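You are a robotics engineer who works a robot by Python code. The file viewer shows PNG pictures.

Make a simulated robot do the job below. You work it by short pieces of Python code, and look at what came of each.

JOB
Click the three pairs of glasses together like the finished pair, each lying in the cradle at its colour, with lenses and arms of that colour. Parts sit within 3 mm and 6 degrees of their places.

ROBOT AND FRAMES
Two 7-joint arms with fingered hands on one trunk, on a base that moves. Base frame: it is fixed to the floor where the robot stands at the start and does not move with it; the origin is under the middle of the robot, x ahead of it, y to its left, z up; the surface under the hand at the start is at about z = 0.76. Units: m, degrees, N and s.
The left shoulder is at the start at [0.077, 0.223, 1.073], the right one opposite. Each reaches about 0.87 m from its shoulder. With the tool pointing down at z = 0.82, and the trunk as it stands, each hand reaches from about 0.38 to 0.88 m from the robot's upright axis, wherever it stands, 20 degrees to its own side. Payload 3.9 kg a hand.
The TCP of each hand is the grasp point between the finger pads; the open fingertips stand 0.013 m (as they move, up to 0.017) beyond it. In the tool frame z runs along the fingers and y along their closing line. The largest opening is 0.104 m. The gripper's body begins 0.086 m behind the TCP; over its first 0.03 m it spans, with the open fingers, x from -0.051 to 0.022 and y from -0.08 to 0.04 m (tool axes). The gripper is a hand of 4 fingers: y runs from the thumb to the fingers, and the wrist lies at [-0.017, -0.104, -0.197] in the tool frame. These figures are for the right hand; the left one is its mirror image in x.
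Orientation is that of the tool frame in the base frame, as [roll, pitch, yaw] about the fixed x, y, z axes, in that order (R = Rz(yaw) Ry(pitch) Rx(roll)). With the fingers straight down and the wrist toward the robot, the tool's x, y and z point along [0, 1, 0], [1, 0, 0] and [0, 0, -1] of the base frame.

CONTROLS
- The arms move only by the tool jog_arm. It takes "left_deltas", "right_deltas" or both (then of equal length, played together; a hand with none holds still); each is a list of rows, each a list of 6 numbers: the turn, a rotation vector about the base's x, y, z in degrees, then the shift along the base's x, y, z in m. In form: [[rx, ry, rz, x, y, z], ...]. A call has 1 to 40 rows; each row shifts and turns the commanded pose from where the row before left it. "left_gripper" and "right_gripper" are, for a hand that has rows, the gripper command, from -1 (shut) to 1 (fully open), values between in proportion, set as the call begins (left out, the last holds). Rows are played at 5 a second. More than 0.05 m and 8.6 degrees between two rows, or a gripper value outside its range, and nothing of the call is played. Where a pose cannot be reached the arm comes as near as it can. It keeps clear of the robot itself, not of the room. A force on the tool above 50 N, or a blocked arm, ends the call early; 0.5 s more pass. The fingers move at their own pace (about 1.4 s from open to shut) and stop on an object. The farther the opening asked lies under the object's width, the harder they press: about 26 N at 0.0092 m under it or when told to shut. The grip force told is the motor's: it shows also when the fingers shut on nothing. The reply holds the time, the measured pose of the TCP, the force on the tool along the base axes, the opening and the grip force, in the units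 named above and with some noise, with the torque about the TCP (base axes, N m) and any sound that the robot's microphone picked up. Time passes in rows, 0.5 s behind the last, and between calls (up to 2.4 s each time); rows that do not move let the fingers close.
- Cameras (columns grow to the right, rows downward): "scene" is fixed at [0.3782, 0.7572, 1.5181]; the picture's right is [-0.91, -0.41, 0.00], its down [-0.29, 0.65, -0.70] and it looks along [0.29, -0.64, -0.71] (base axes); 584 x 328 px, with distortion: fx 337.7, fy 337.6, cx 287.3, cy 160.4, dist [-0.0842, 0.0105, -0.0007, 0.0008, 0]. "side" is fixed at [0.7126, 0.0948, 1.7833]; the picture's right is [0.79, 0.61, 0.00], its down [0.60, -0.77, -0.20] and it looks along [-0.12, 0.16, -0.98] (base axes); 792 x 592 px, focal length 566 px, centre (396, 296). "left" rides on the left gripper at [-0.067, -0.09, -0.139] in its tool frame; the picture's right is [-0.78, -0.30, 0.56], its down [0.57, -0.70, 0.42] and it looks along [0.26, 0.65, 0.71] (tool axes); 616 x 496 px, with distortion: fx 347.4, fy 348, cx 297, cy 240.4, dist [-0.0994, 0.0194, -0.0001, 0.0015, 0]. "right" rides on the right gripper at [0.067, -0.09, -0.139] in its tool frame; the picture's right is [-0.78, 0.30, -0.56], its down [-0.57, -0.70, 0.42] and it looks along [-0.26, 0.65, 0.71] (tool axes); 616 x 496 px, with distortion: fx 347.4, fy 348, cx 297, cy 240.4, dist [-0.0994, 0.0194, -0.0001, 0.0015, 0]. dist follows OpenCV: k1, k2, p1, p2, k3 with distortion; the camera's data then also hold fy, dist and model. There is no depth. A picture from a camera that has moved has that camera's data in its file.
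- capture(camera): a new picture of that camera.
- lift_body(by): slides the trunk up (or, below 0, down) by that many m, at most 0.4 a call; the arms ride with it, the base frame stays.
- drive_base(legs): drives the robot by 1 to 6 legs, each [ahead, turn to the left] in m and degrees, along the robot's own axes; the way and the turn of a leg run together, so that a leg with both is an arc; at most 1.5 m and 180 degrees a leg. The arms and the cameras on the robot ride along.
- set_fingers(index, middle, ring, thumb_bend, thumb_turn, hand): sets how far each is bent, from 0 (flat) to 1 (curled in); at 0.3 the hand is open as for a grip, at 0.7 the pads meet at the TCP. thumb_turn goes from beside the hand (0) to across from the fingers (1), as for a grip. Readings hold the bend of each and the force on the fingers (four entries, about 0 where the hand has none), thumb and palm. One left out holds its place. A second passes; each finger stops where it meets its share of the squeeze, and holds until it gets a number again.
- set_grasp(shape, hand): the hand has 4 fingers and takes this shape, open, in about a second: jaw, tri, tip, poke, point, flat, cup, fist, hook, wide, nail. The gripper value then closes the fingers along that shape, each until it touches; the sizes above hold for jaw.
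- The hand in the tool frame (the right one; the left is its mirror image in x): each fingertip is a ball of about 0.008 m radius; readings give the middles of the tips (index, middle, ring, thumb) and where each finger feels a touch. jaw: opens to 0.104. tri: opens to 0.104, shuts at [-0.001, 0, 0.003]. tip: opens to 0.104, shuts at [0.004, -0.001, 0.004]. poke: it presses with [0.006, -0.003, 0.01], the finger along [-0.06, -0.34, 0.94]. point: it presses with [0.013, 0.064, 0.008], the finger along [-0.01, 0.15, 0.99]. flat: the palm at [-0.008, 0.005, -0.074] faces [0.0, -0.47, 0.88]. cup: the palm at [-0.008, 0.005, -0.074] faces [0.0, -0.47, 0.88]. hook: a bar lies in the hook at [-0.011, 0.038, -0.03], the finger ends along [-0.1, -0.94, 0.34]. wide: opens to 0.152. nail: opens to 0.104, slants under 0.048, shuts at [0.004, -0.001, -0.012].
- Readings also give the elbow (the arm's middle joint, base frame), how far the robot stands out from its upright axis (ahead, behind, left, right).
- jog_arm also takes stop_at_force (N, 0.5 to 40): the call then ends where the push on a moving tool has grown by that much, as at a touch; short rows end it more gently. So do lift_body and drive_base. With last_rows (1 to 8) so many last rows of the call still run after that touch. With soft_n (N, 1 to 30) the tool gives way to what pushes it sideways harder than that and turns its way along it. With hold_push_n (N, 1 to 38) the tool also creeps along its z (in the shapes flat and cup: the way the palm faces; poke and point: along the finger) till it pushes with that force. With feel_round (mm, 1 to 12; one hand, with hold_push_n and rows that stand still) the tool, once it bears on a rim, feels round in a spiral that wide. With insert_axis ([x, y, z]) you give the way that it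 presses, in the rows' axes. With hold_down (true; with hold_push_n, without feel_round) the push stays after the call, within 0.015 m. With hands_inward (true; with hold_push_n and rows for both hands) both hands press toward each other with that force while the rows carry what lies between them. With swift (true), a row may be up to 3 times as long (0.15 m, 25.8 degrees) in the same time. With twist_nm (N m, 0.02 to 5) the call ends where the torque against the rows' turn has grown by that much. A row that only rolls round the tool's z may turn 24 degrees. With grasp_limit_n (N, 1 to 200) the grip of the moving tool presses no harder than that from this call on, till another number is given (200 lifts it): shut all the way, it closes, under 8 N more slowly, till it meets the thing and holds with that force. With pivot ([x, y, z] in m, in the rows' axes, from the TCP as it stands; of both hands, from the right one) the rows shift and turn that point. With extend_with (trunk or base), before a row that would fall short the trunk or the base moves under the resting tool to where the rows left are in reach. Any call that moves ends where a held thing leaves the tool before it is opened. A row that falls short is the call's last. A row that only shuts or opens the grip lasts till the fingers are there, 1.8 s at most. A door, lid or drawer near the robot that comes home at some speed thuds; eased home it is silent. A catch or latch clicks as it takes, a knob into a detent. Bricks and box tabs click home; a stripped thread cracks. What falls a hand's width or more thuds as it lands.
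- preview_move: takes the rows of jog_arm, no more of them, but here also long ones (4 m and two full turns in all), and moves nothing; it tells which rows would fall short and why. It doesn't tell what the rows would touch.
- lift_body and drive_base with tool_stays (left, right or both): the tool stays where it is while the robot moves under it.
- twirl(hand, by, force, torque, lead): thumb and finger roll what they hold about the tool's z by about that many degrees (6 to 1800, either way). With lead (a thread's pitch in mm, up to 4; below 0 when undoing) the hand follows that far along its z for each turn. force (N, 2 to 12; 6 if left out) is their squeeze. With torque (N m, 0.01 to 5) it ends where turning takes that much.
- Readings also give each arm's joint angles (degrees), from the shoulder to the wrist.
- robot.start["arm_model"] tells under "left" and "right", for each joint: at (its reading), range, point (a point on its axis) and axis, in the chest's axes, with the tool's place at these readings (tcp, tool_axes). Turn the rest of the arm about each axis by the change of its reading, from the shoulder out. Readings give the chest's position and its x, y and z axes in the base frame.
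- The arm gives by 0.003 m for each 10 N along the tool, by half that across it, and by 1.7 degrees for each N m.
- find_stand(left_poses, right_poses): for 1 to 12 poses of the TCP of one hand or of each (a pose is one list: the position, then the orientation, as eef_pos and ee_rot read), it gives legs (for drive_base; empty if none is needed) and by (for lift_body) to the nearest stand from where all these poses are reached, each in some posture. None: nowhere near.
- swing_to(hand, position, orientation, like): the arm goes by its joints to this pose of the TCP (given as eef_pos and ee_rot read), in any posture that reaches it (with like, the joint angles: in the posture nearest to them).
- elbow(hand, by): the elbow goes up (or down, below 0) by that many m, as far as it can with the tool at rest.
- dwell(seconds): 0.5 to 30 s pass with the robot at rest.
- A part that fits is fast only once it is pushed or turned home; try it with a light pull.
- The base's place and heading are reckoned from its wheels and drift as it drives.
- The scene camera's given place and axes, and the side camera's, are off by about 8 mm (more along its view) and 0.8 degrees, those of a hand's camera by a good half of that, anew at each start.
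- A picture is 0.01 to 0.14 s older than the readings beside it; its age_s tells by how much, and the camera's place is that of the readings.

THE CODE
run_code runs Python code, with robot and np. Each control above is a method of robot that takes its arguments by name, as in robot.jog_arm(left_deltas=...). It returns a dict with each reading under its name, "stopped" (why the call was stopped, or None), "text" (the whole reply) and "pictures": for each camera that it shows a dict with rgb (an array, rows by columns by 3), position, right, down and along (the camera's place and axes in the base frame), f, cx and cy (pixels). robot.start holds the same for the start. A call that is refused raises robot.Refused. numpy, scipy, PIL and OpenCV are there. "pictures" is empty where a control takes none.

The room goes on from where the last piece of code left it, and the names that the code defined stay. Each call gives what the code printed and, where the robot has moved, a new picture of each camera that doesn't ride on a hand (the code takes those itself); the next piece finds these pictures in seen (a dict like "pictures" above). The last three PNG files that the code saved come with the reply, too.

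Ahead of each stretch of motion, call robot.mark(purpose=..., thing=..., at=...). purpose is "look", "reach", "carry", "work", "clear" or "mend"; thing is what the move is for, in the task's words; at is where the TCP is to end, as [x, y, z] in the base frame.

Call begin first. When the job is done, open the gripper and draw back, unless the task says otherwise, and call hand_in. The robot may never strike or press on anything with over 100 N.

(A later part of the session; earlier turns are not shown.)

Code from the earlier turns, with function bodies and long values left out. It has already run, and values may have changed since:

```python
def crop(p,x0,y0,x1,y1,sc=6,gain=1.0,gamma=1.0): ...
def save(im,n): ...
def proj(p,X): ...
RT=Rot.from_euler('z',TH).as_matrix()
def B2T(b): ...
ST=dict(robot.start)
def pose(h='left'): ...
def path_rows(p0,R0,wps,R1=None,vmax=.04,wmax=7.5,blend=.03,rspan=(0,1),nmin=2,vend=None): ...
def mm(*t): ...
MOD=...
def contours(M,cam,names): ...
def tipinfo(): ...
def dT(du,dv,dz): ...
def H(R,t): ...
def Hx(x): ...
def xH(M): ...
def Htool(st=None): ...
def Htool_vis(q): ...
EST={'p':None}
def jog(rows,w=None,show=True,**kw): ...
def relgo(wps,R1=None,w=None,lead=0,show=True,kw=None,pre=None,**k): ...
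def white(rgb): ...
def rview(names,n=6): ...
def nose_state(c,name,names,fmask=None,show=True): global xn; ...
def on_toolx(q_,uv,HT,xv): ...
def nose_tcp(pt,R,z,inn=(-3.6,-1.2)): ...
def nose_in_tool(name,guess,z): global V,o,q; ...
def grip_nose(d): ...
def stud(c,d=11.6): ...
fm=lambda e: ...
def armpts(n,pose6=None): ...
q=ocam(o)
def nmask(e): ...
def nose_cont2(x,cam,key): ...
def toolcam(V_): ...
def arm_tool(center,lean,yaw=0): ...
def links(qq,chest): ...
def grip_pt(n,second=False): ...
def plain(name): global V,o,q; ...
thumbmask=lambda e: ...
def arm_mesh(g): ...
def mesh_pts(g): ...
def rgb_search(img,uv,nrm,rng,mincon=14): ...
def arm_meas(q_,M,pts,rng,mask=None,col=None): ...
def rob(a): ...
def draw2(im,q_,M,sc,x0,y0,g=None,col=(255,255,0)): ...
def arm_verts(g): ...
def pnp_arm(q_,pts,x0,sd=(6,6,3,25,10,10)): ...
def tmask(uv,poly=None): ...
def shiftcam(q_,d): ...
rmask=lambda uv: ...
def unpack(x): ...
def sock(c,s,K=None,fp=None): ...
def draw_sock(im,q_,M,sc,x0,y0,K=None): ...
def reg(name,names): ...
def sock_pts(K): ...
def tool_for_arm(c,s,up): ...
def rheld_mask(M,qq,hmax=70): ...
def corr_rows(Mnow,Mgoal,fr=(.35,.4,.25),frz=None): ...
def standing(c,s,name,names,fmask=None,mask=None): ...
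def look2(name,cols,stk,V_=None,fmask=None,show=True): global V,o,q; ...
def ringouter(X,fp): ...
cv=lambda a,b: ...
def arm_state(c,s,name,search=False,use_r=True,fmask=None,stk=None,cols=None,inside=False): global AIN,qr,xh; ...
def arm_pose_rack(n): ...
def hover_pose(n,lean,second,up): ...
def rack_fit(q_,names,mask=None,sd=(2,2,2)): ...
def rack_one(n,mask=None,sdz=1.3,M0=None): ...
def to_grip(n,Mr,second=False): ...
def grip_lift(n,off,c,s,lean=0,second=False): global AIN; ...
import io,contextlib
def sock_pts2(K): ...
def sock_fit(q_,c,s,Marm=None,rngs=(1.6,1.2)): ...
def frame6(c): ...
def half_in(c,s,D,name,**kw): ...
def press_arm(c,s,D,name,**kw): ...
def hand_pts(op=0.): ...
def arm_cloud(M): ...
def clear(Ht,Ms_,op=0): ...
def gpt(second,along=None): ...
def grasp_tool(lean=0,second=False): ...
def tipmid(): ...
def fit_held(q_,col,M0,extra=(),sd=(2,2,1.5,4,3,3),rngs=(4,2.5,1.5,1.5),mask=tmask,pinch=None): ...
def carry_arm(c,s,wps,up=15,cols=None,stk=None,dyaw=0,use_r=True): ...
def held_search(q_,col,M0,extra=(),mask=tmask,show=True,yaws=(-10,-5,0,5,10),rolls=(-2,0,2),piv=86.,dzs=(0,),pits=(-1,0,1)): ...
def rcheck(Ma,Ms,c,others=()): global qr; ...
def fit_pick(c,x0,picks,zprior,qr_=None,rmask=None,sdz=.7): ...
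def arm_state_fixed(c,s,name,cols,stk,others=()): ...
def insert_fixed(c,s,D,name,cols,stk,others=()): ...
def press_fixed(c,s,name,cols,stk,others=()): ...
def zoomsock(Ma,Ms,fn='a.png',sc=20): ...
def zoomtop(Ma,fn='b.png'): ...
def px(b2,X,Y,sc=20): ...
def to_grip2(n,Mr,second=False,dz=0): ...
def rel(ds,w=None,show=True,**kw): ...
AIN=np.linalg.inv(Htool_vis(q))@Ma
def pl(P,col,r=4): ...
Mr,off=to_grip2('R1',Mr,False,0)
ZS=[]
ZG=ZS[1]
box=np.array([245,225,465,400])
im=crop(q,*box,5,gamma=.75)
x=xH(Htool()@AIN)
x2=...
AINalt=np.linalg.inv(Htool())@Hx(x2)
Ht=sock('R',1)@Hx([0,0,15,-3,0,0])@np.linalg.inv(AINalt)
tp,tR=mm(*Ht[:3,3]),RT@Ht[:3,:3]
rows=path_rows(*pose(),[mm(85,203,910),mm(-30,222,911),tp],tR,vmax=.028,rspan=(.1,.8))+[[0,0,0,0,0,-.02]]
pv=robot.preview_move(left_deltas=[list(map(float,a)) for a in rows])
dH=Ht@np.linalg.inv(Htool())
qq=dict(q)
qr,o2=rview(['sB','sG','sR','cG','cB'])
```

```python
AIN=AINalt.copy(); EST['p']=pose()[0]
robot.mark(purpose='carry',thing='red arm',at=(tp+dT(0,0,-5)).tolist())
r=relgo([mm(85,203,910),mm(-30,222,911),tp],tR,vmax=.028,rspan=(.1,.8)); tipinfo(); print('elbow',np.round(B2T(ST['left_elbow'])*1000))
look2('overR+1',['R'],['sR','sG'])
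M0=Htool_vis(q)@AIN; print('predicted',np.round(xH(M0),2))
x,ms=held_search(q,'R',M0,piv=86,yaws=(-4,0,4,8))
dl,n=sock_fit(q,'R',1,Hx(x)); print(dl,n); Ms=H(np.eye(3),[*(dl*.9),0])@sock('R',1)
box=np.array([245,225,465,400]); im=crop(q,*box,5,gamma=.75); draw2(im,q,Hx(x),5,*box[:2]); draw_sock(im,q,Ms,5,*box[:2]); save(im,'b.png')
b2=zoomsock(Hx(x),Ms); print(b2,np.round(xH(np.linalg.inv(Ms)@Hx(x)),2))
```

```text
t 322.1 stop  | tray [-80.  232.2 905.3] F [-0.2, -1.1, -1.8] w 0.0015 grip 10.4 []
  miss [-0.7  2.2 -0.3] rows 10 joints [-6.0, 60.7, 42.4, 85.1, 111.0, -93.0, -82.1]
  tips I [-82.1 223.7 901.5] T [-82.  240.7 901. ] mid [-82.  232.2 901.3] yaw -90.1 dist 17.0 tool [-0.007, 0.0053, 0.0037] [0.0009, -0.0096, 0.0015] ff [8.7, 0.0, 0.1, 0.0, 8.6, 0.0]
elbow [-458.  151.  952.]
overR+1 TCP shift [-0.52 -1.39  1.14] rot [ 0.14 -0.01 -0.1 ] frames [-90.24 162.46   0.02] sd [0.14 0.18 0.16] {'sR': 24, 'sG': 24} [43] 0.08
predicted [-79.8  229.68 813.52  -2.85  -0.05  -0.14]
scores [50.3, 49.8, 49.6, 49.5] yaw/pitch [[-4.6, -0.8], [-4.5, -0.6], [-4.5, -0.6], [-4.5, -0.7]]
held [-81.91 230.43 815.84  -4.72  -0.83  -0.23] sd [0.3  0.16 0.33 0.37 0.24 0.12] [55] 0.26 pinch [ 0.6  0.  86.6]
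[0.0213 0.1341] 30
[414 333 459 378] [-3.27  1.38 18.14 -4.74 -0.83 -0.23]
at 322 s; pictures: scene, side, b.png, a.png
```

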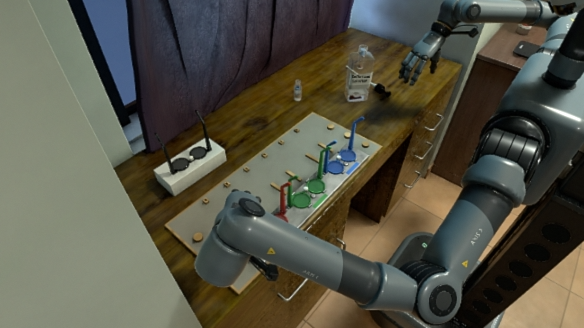

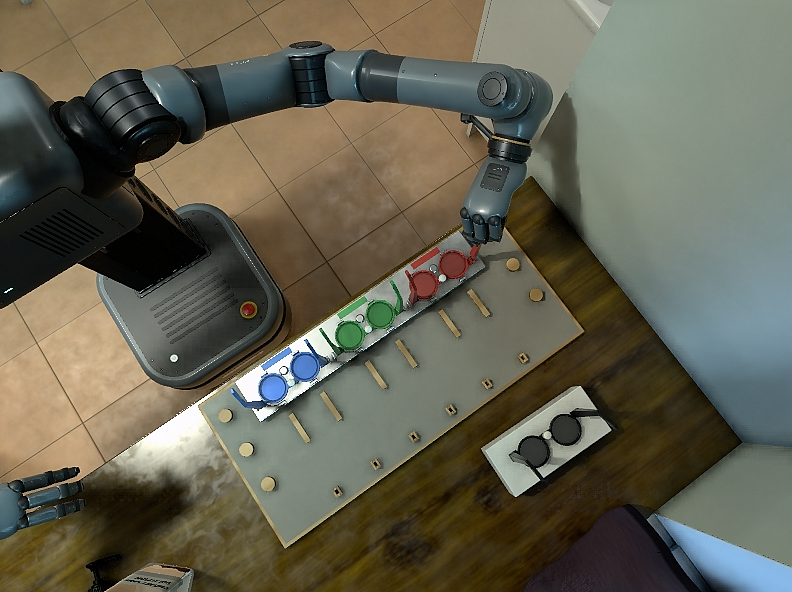

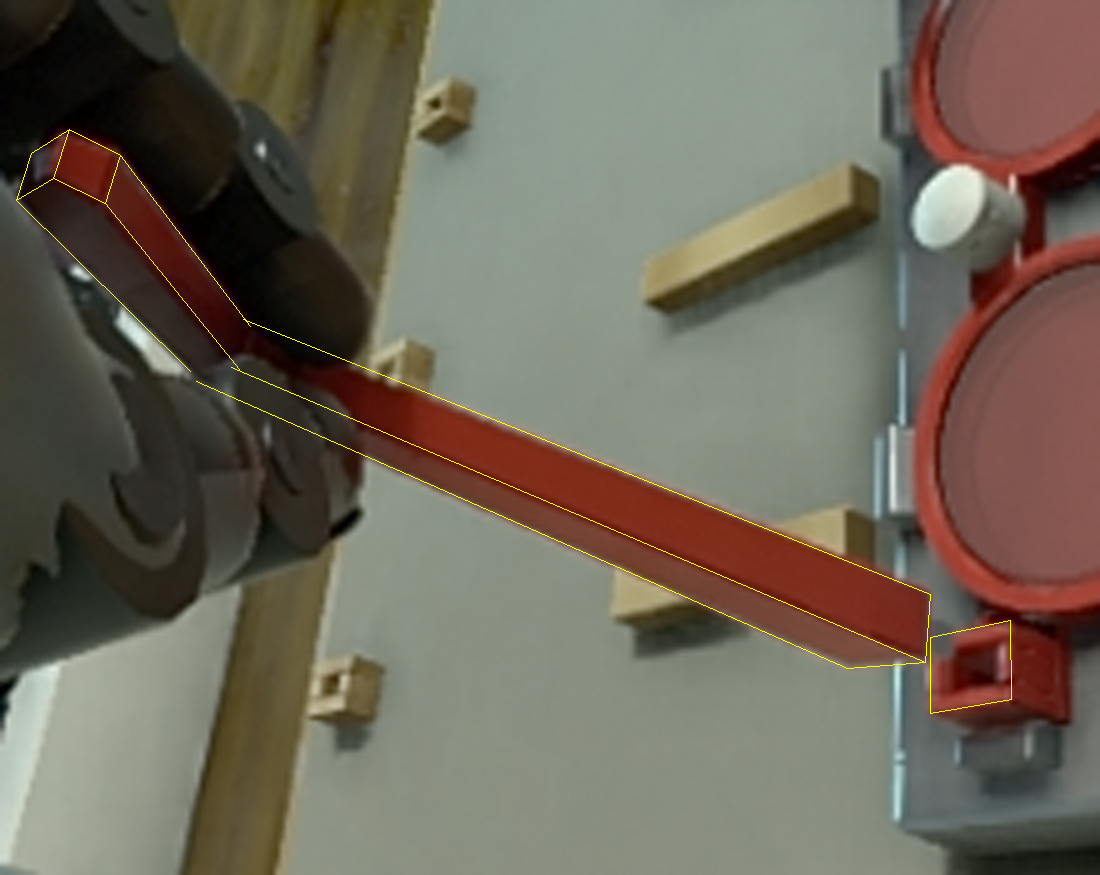

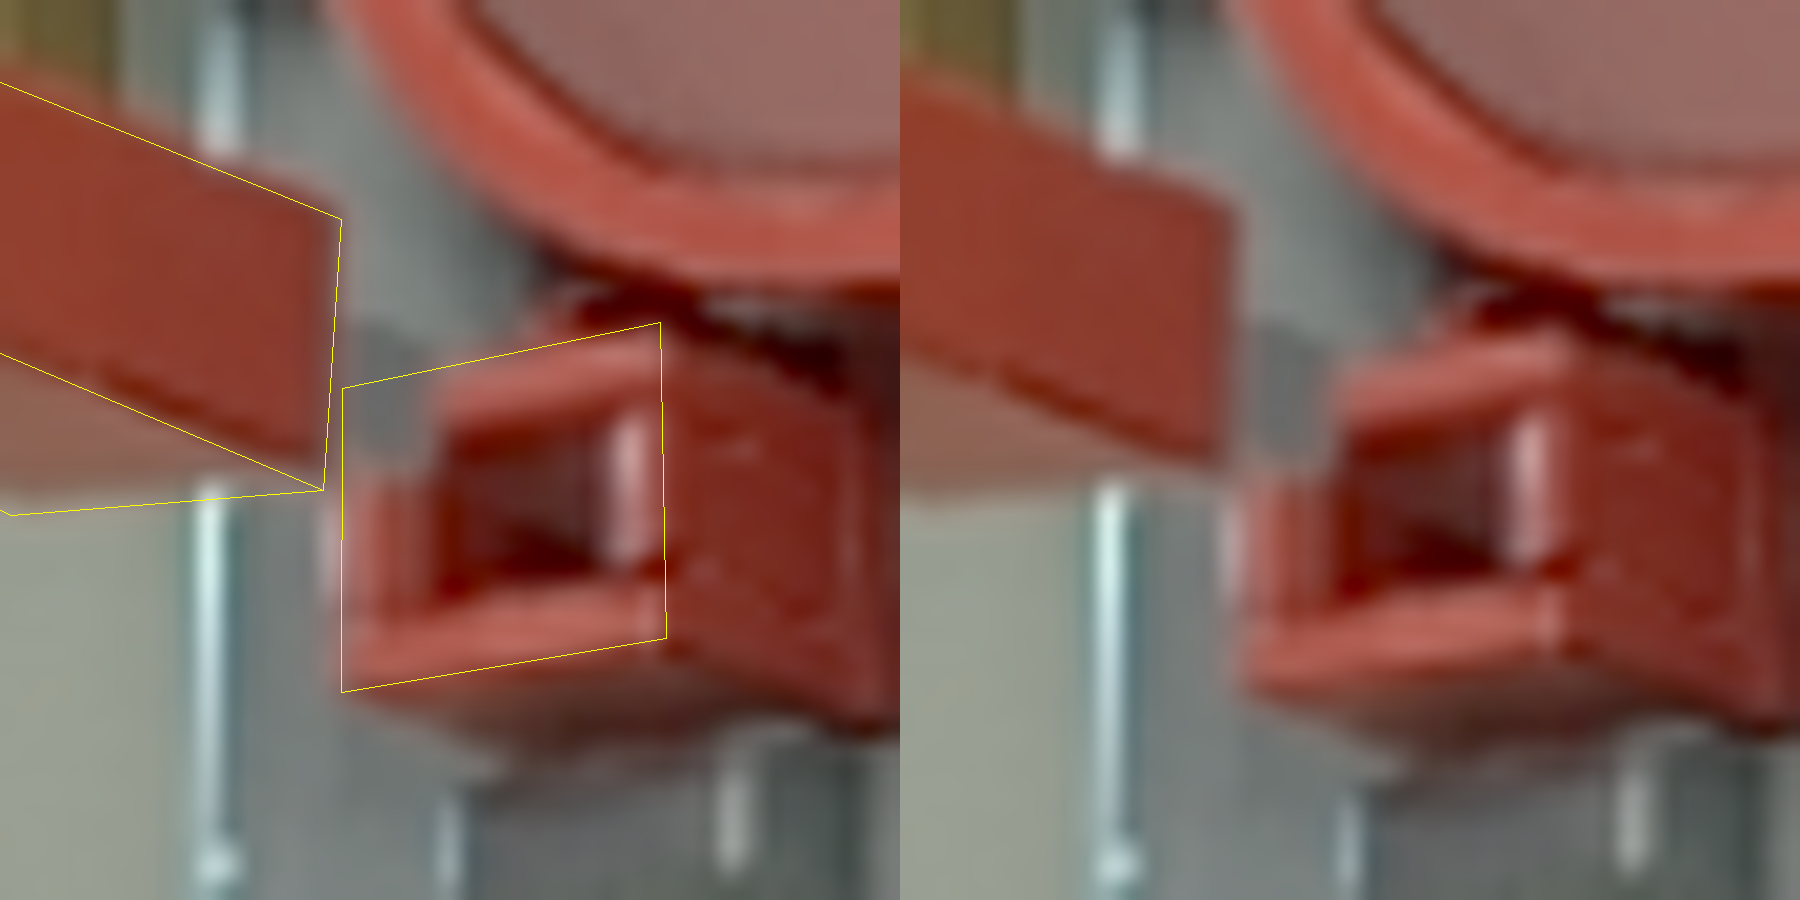

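```python
x=fit_pick('R',x,{'a--':px(b2,338,210),'a-+':px(b2,325,480),'a++':px(b2,15,510)},813.7,sdz=.3)
Ma=Hx(x); AIN=np.linalg.inv(Htool_vis(q))@Ma; print(np.round(xH(np.linalg.inv(Ms)@Ma),2))
rows,d=corr_rows(Ma,Ms@Hx([0,0,10.8,-1.2,0,0]))
robot.mark(purpose='carry',thing='red arm',at=(pose()[0]+dT(*d)).tolist())
r=jog(rows); tipinfo()
def state_L(name):
    look2(name,['R'],['sR','sG']); Ma=Htool_vis(q)@AIN; dl,n=sock_fit(q,'R',1,Ma); Ms=H(np.eye(3),[*(dl*(.9 if n>=8 else 0)),0])@sock('R',1); D=np.linalg.inv(Ms)@Ma
    print('socket shift',np.round(dl,2),n,'ARM in socket frame',np.round(xH(D),2),'peg tip',np.round((D@[0,0,-8,1])[:3],2))
    box=np.array([245,225,465,400]); im=crop(q,*box,5,gamma=.75); draw2(im,q,Ma,5,*box[:2]); draw_sock(im,q,Ms,5,*box[:2]); save(im,'b.png')
    a=proj(q,Ms[:3,3])[0].astype(int); b2=np.array([a[0]-27,a[1]-24,a[0]+18,a[1]+21]); im2=crop(q,*b2,20,gamma=.6); im3=im2.copy(); draw2(im2,q,Ma,20,*b2[:2]); draw_sock(im2,q,Ms,20,*b2[:2]); draw_sock(im2,q,Ma@H(np.eye(3),[0,0,-8]),20,*b2[:2],dict(a=6,b=3.6)); draw_sock(im2,q,Ms,20,*b2[:2],dict(a=7,b=4.5)); save(np.hstack([im2,im3]),'a.png')
    return Ma,Ms,b2
Ma,Ms,b2=state_L('R+1b')
```

```text
picked fit [-80.26 229.5  814.02  -3.65   0.31   0.1 ] [45] pinch [-2.9  1.3 88.4]
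[-1.62  0.45 16.32 -3.66  0.31  0.1 ]
corr [ 1.07 -0.29 -5.52] [-0.11 -0.31  2.46]
t 323.2 stop  | tray [-79.2 231.5 899.7] F [-0.4, 0.9, -0.2] w 0.0015 grip 10.4 []
  tips I [-81.  223.  895.9] T [-81.9 240.1 894.8] mid [-81.5 231.5 895.4] yaw -86.8 dist 17.2 tool [-0.007, 0.0053, 0.0037] [0.0005, -0.0101, 0.0018] ff [9.3, 0.1, 0.1, 0.0, 9.4, 0.1]
R+1b TCP shift [ 0.93 -0.43  1.08] rot [ 0.11 -0.06 -0.07] frames [-90.19 162.46   0.01] sd [0.15 0.18 0.16] {'sR': 24, 'sG': 24} [40] 0.09
socket shift [-0.06  0.33] 28 ARM in socket frame [ 1.28  0.56 10.67 -1.59 -0.09  0.13] peg tip [1.3  0.58 2.67]
at 323 s; pictures: scene, side, b.png, a.png
```

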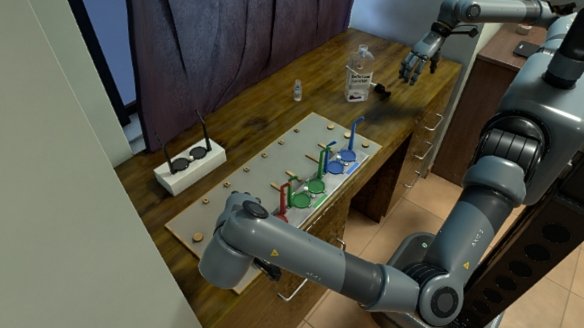

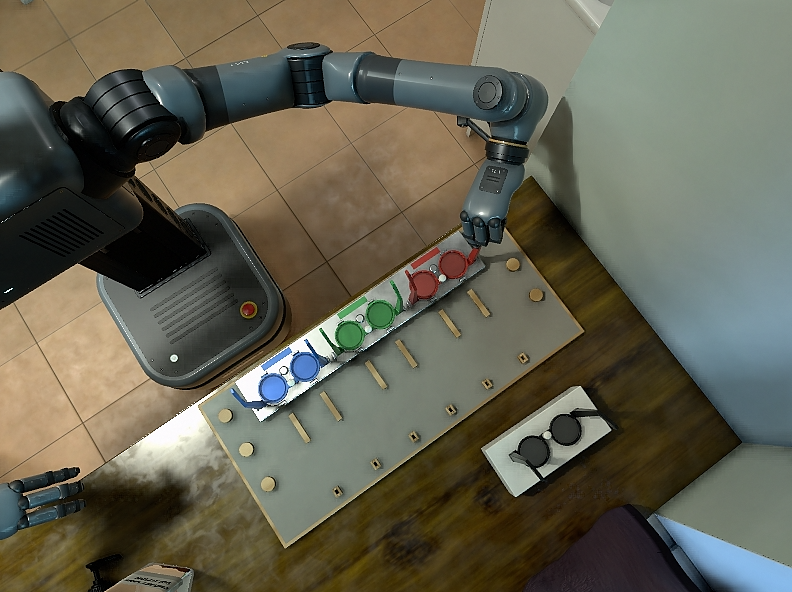

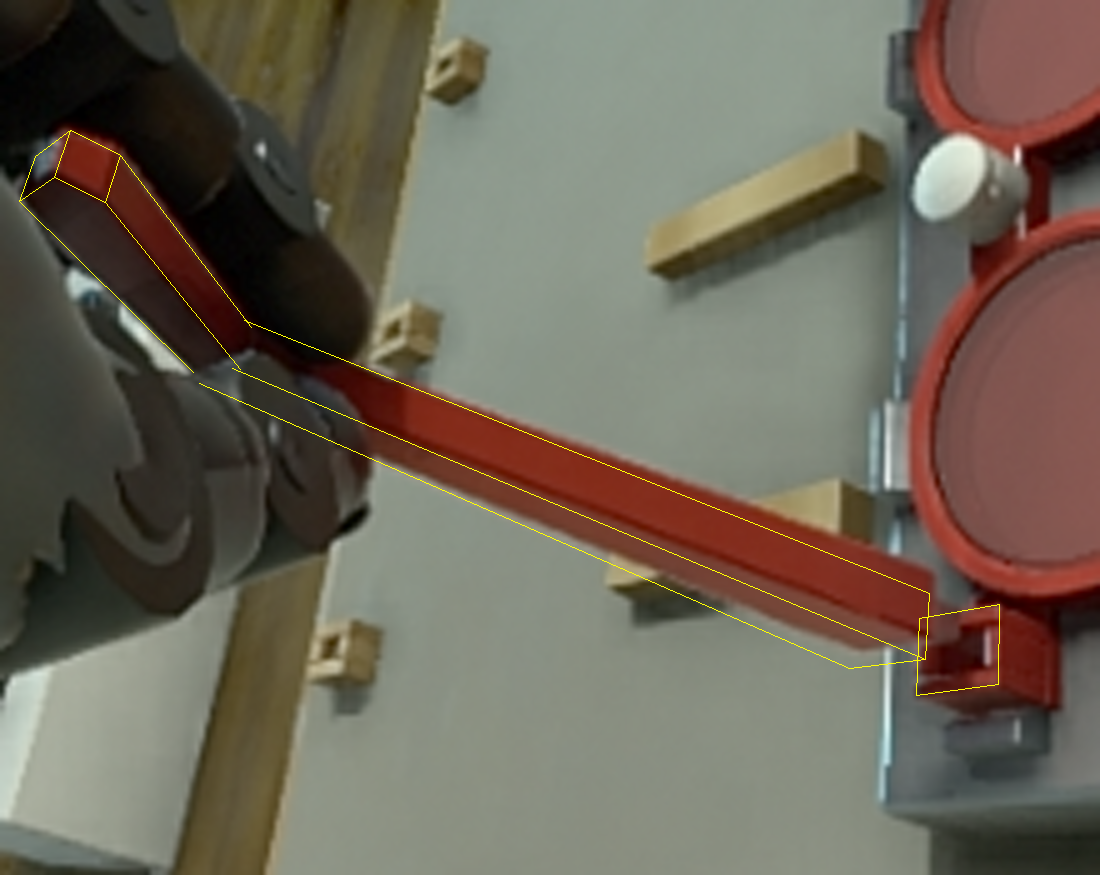

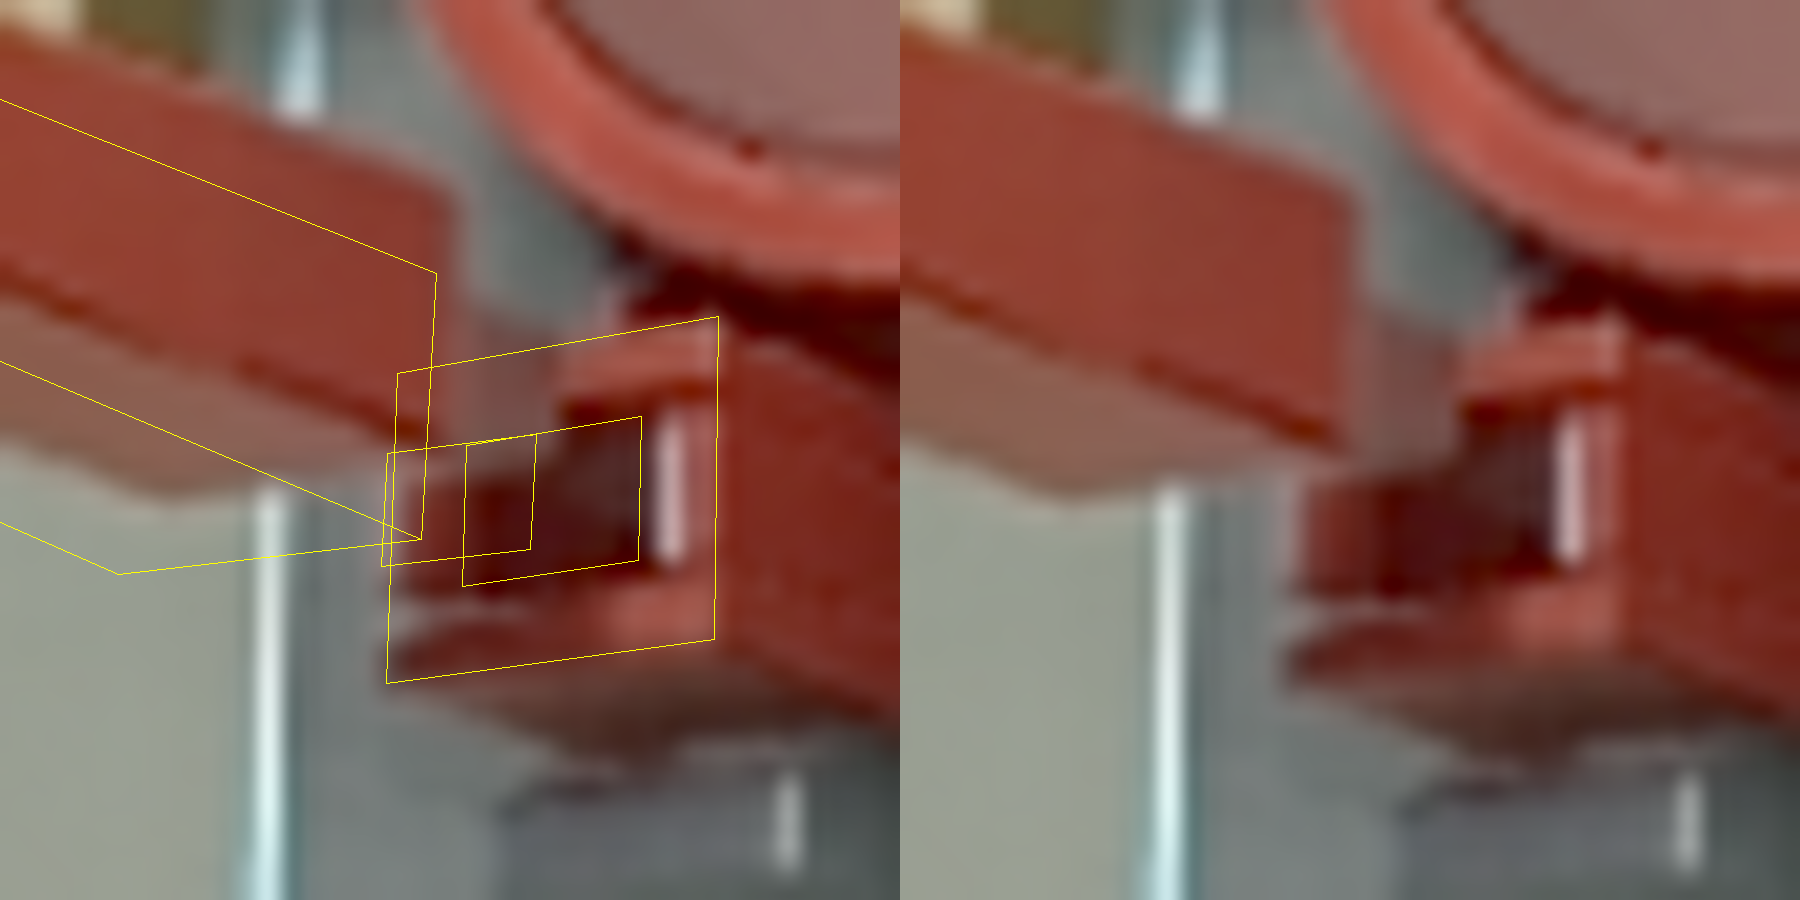

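```python
zp=Ma[2,3]
with contextlib.redirect_stdout(io.StringIO()):
    x,ms=held_search(q,'R',Ma,piv=86,yaws=(0,4,8),rolls=(-3,-1.5,0))
print(np.round(x,2))
x=fit_pick('R',x,{'a--':px(b2,461,192),'a-+':px(b2,451,457),'a++':px(b2,165,502)},zp,sdz=.3)
Ma=Hx(x); AIN=np.linalg.inv(Htool_vis(q))@Ma; D=np.linalg.inv(Ms)@Ma; print(np.round(xH(D),2),np.round((D@[0,0,-8,1])[:3],2))
rows,d=corr_rows(Ma,Ms@Hx([0,0,9.8,0,0,0]),fr=(.5,.5))
robot.mark(purpose='carry',thing='red arm',at=(pose()[0]+dT(*d)).tolist())
r=jog(rows); tipinfo()
Ma,Ms,b2=state_L('R+1c')
```

```text
[-79.89 228.56 810.44  -0.49  -1.23  -1.67]
picked fit [-78.5  227.72 808.39   0.91   0.53  -1.12] [48] pinch [-2.8  1.7 88.1]
[ 0.15 -1.51 10.69  0.91  0.53 -1.12] [ 0.08 -1.67  2.69]
corr [-0.95 -0.3  -0.84] [ 1.12 -0.52 -0.91]
t 323.8 stop  | tray [-80.4 230.2 898.1] F [-0.4, 0.4, 0.8] w 0.0015 grip 10.1 []
  tips I [-82.2 221.7 894.1] T [-83.  238.9 893.4] mid [-82.6 230.3 893.7] yaw -87.3 dist 17.2 tool [-0.007, 0.0053, 0.0037] [0.0005, -0.0101, 0.0018] ff [9.3, 0.0, 0.1, 0.1, 9.2, 0.0]
R+1c TCP shift [0.15 0.09 1.15] rot [ 0.11 -0.04 -0.07] frames [-90.27 161.76   0.04] sd [0.45 0.57 0.56] {'sR': 24, 'sG': 24} [2] 0.07
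socket shift [0.24 1.16] 25 ARM in socket frame [-1.1  -0.7   9.11  0.38 -0.02 -0.11] peg tip [-1.1  -0.72  1.11]
at 324 s; pictures: scene, side, b.png, a.png
```

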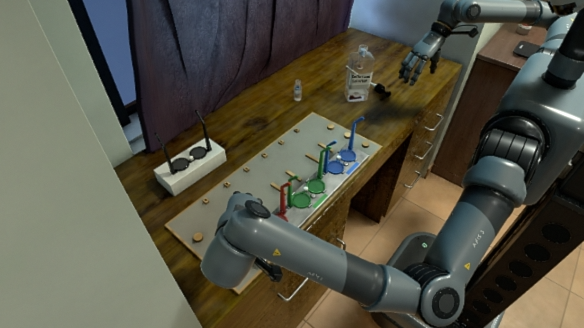

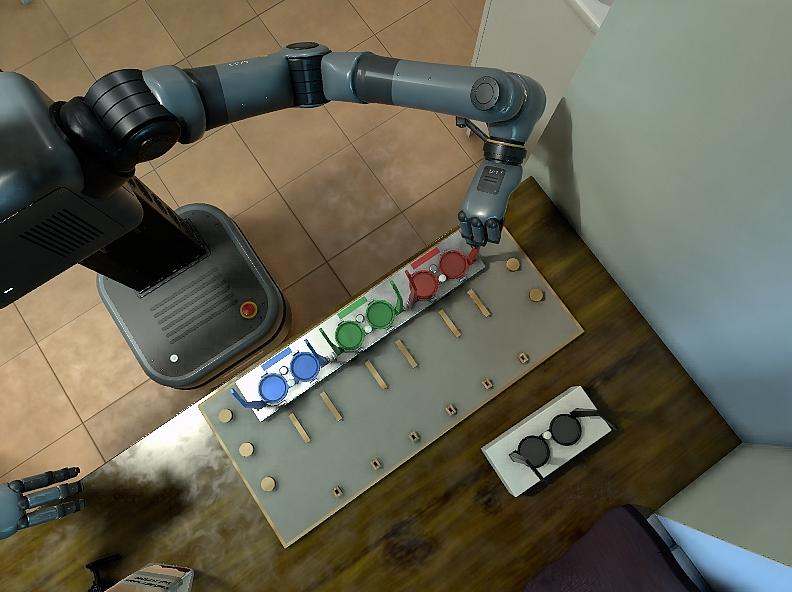

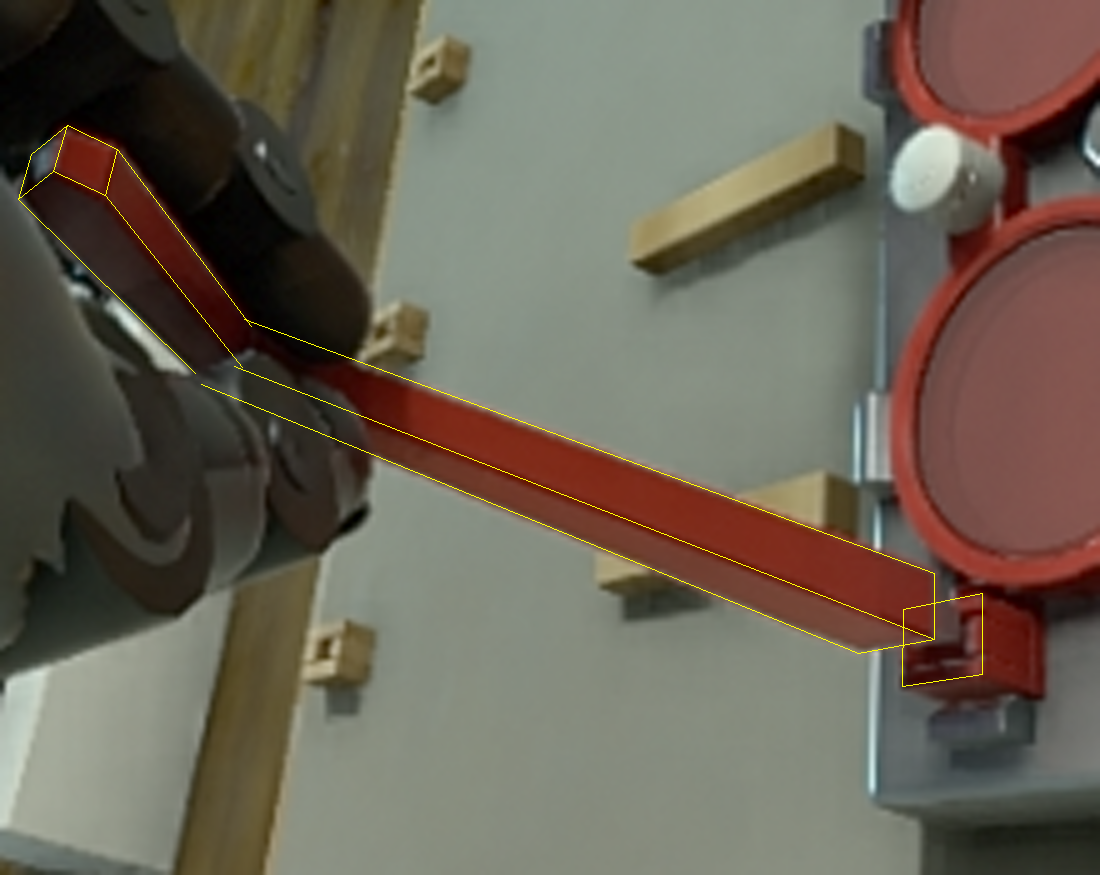

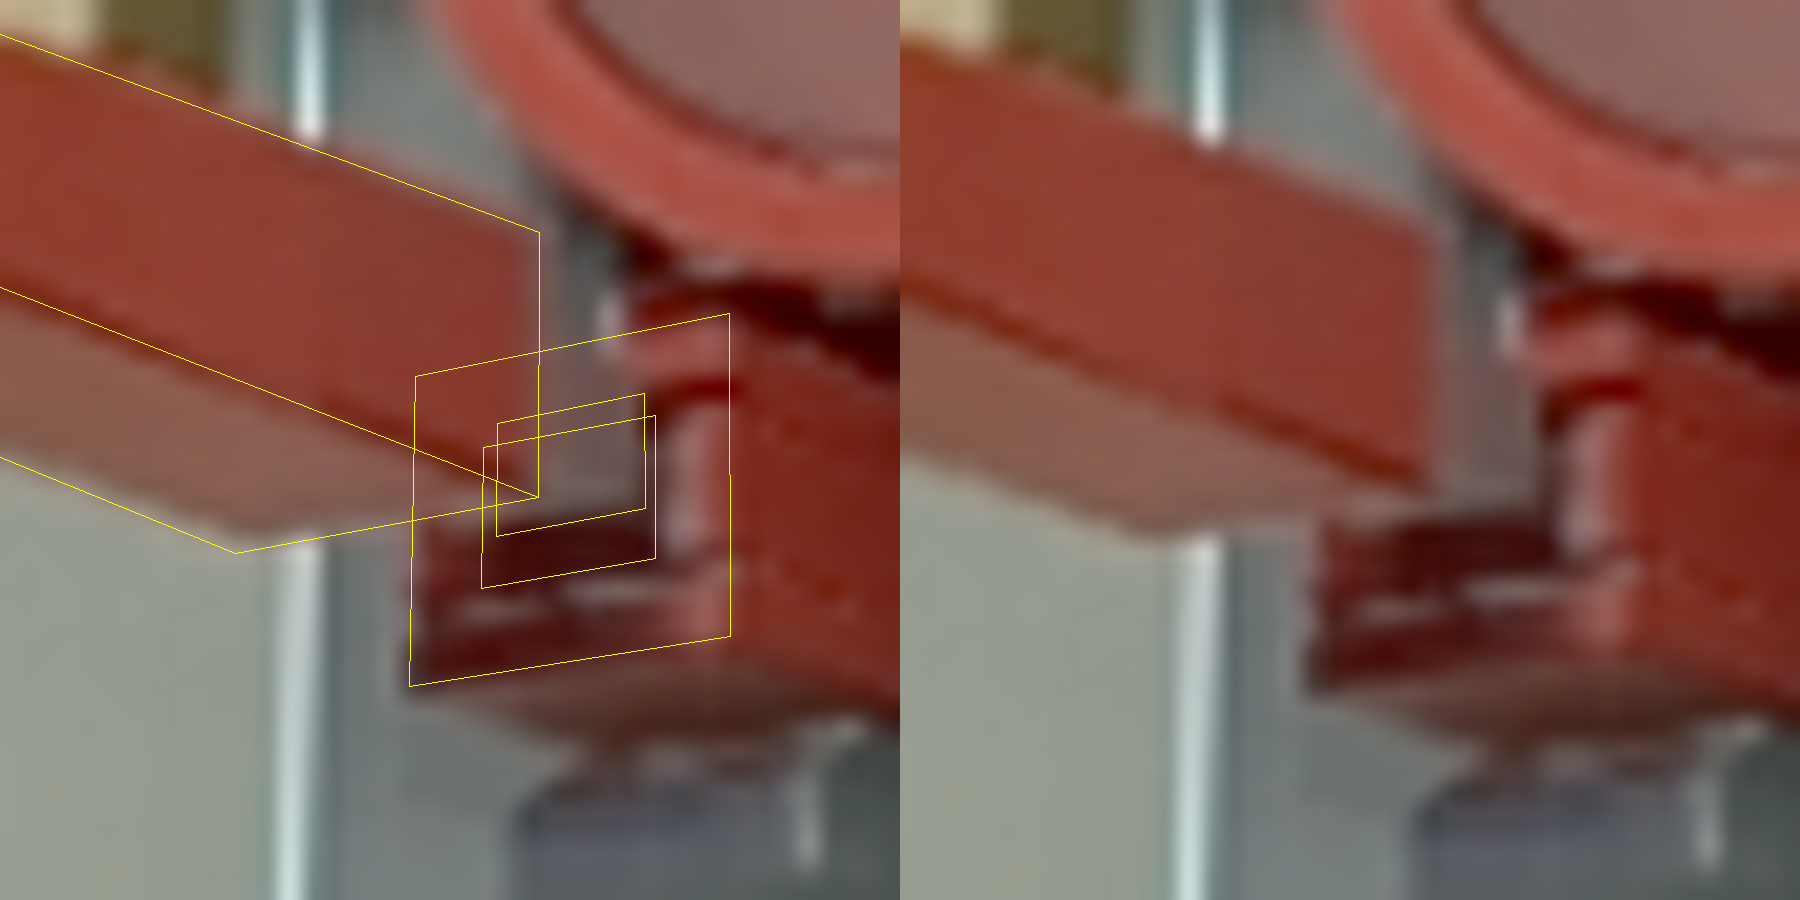

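```python
for k,v in zip('uva',(-90.2,162.46,.01)): MOD['cR'+k]=v
tip=(np.linalg.inv(Ms)@Ma@[0,0,-8,1])[:3]; dz=-(tip[2]+4.3); f0=np.array(ST['left_fingertips'])
robot.mark(purpose='work',thing='red arm',at=(pose()[0]+dT(-tip[0],-tip[1],-tip[2]-8)).tolist())
n=int(np.ceil((-dz-.4)/2.)); r=rel([(-tip[0],-tip[1],-.4)]+[(0,0,(dz+.4)/n)]*n,stop_at_force=2); tipinfo()
same=np.abs(np.array(ST['left_fingertips'])-f0)[[0,3]].max()<.0006
Ma,Ms,b2=state_L('R+1d'); print(same,r['stopped'])
```

```text
t 325.0 stop  | tray [-79.8 231.  893.1] F [-0.7, 0.4, 1.0] w 0.0015 grip 9.5 []
  tips I [-81.6 222.6 889.1] T [-82.4 239.7 888.3] mid [-82.  231.2 888.7] yaw -87.5 dist 17.2 tool [-0.007, 0.0053, 0.0037] [0.0005, -0.0101, 0.0018] ff [9.3, 0.0, 0.0, 0.0, 9.3, 0.0]
R+1d TCP shift [1.47 0.01 0.71] rot [ 0.02 -0.08 -0.03] frames [-90.11 161.59  -0.03] sd [0.46 0.42 0.56] {'sR': 24, 'sG': 24} [3] 0.07
socket shift [-0.05  1.23] 21 ARM in socket frame [ 0.96  0.12  3.67  0.39 -0.1  -0.13] peg tip [ 0.97  0.1  -4.33]
True None
at 325 s; pictures: scene, side, b.png, a.png
```

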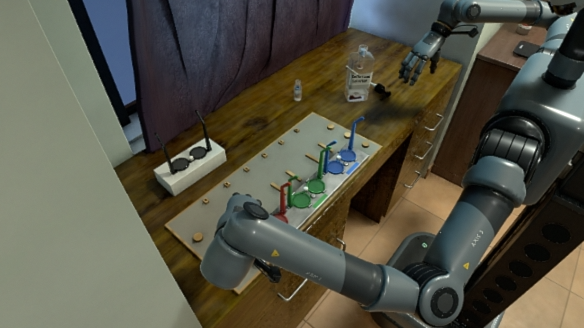

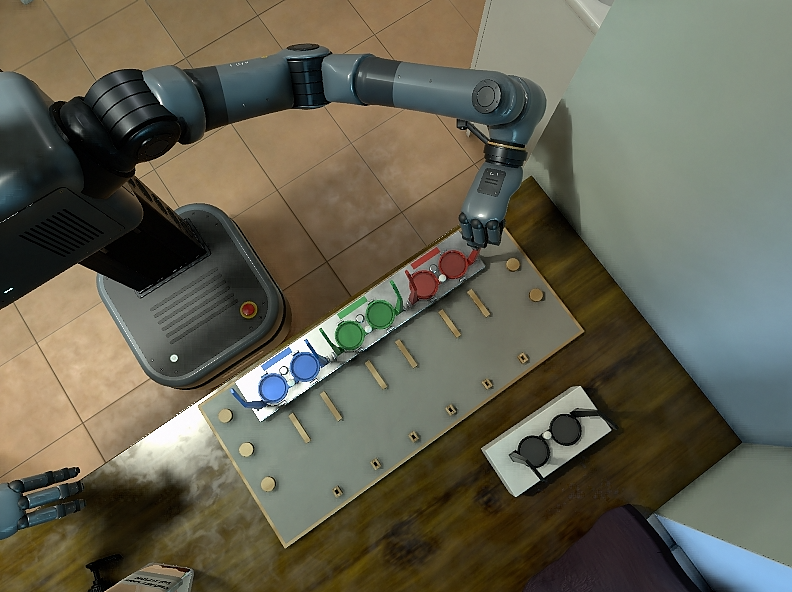

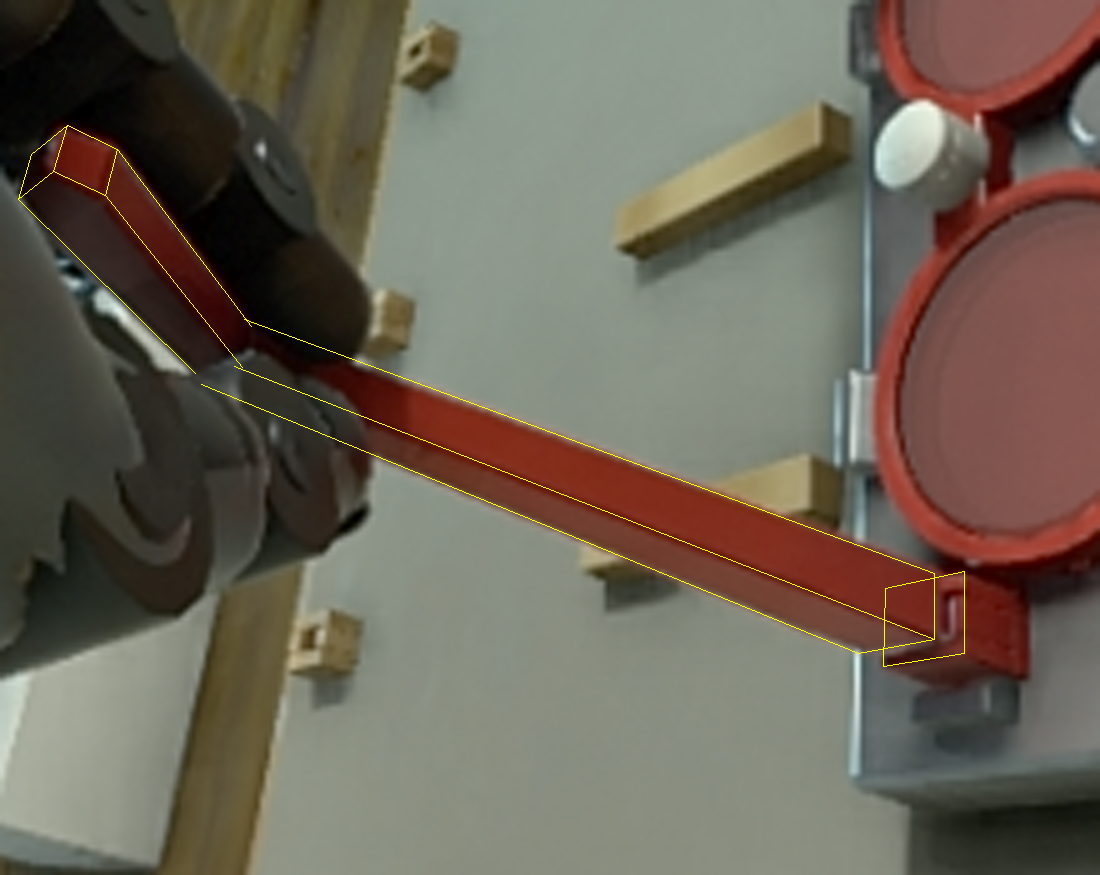

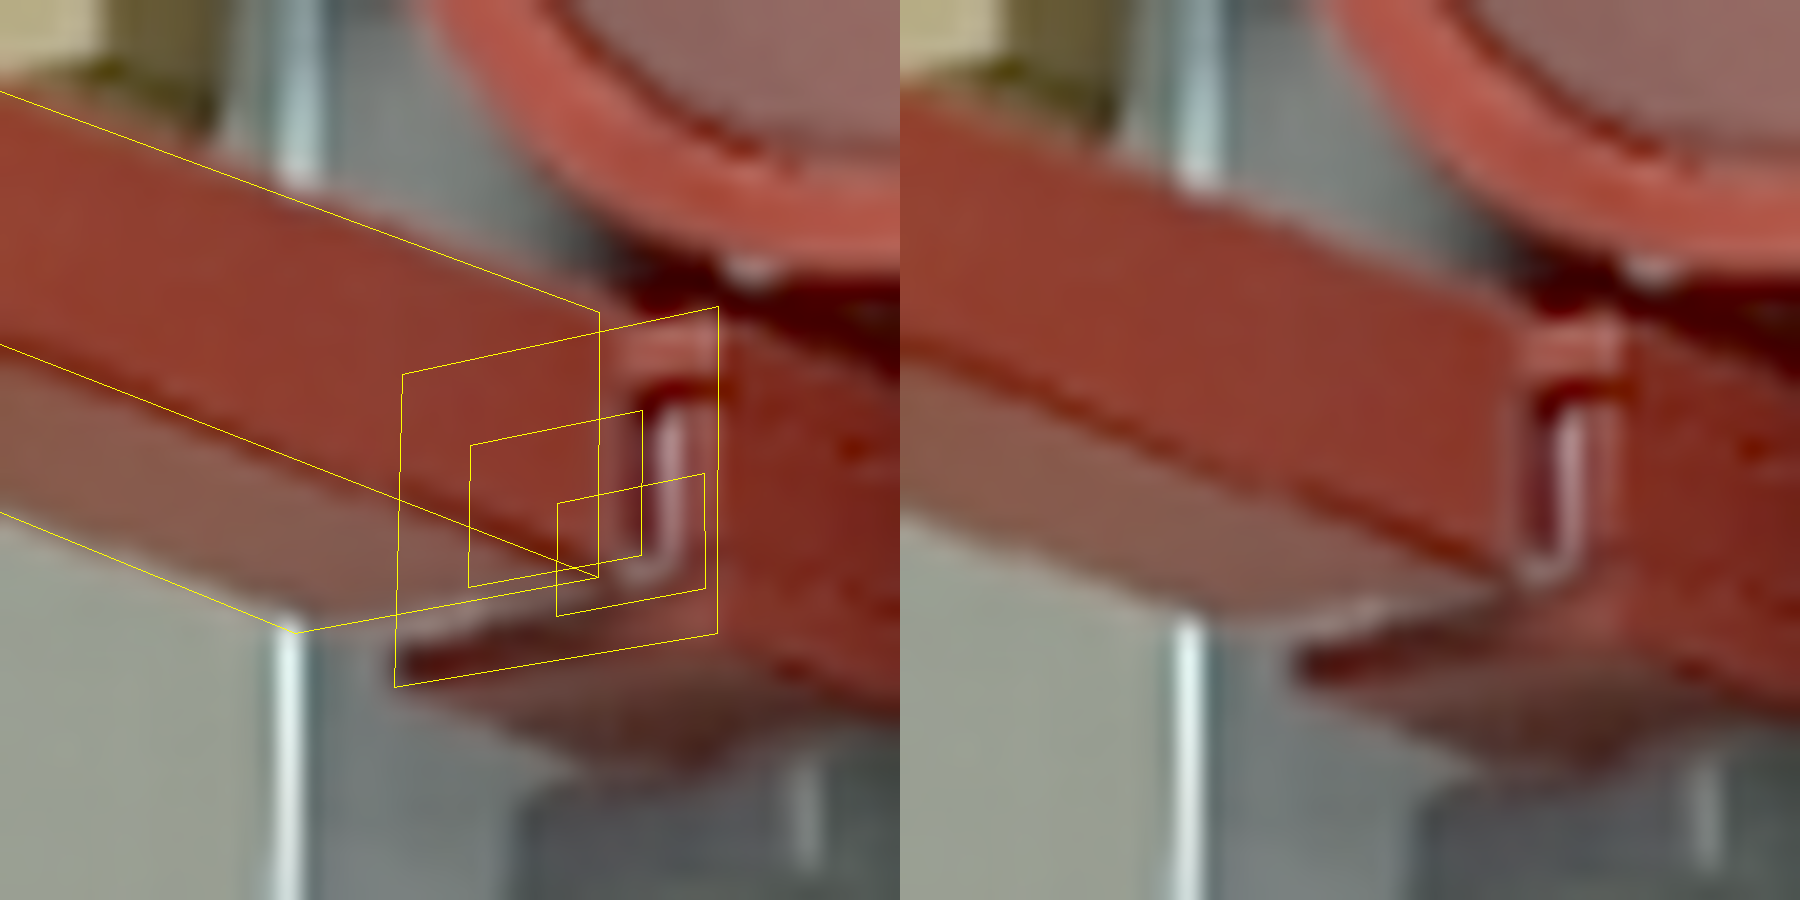

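```python
r=rel([(-.3,0,-1.3)]+[(0,0,-1.3)]*7,stop_at_force=5); tipinfo()
for k,v in zip('uva',(-90.2,162.46,.01)): MOD['cR'+k]=v
Ma,Ms,b2=state_L('R+1e')
```

```text
t 326.7 stop stopped in row 6 (left hand): the force on the tool changed by as much | tray [-77.9 230.3 890.7] F [-0.2, 0.2, 2.2] w 0.0016 grip 10.1 ['heard: snap']
  tips I [-79.7 221.9 886.7] T [-79.8 237.9 885.9] mid [-79.8 229.9 886.3] yaw -89.9 dist 16.0 tool [-0.007, 0.0053, 0.0037] [0.0005, -0.0088, 0.0023] ff [9.6, 0.0, 0.1, 0.1, 9.8, 0.1]
R+1e TCP shift [-0.24  0.18 -0.22] rot [-0.    0.01 -0.06] frames [-90.49 161.76   0.13] sd [0.44 0.4  0.55] {'sR': 24, 'sG': 24} [3] 0.07
socket shift [0.59 0.98] 17 ARM in socket frame [ 0.97 -0.35  0.34  0.23 -0.02 -0.11] peg tip [ 0.97 -0.36 -7.66]
at 327 s; pictures: scene, side, b.png, a.png
```

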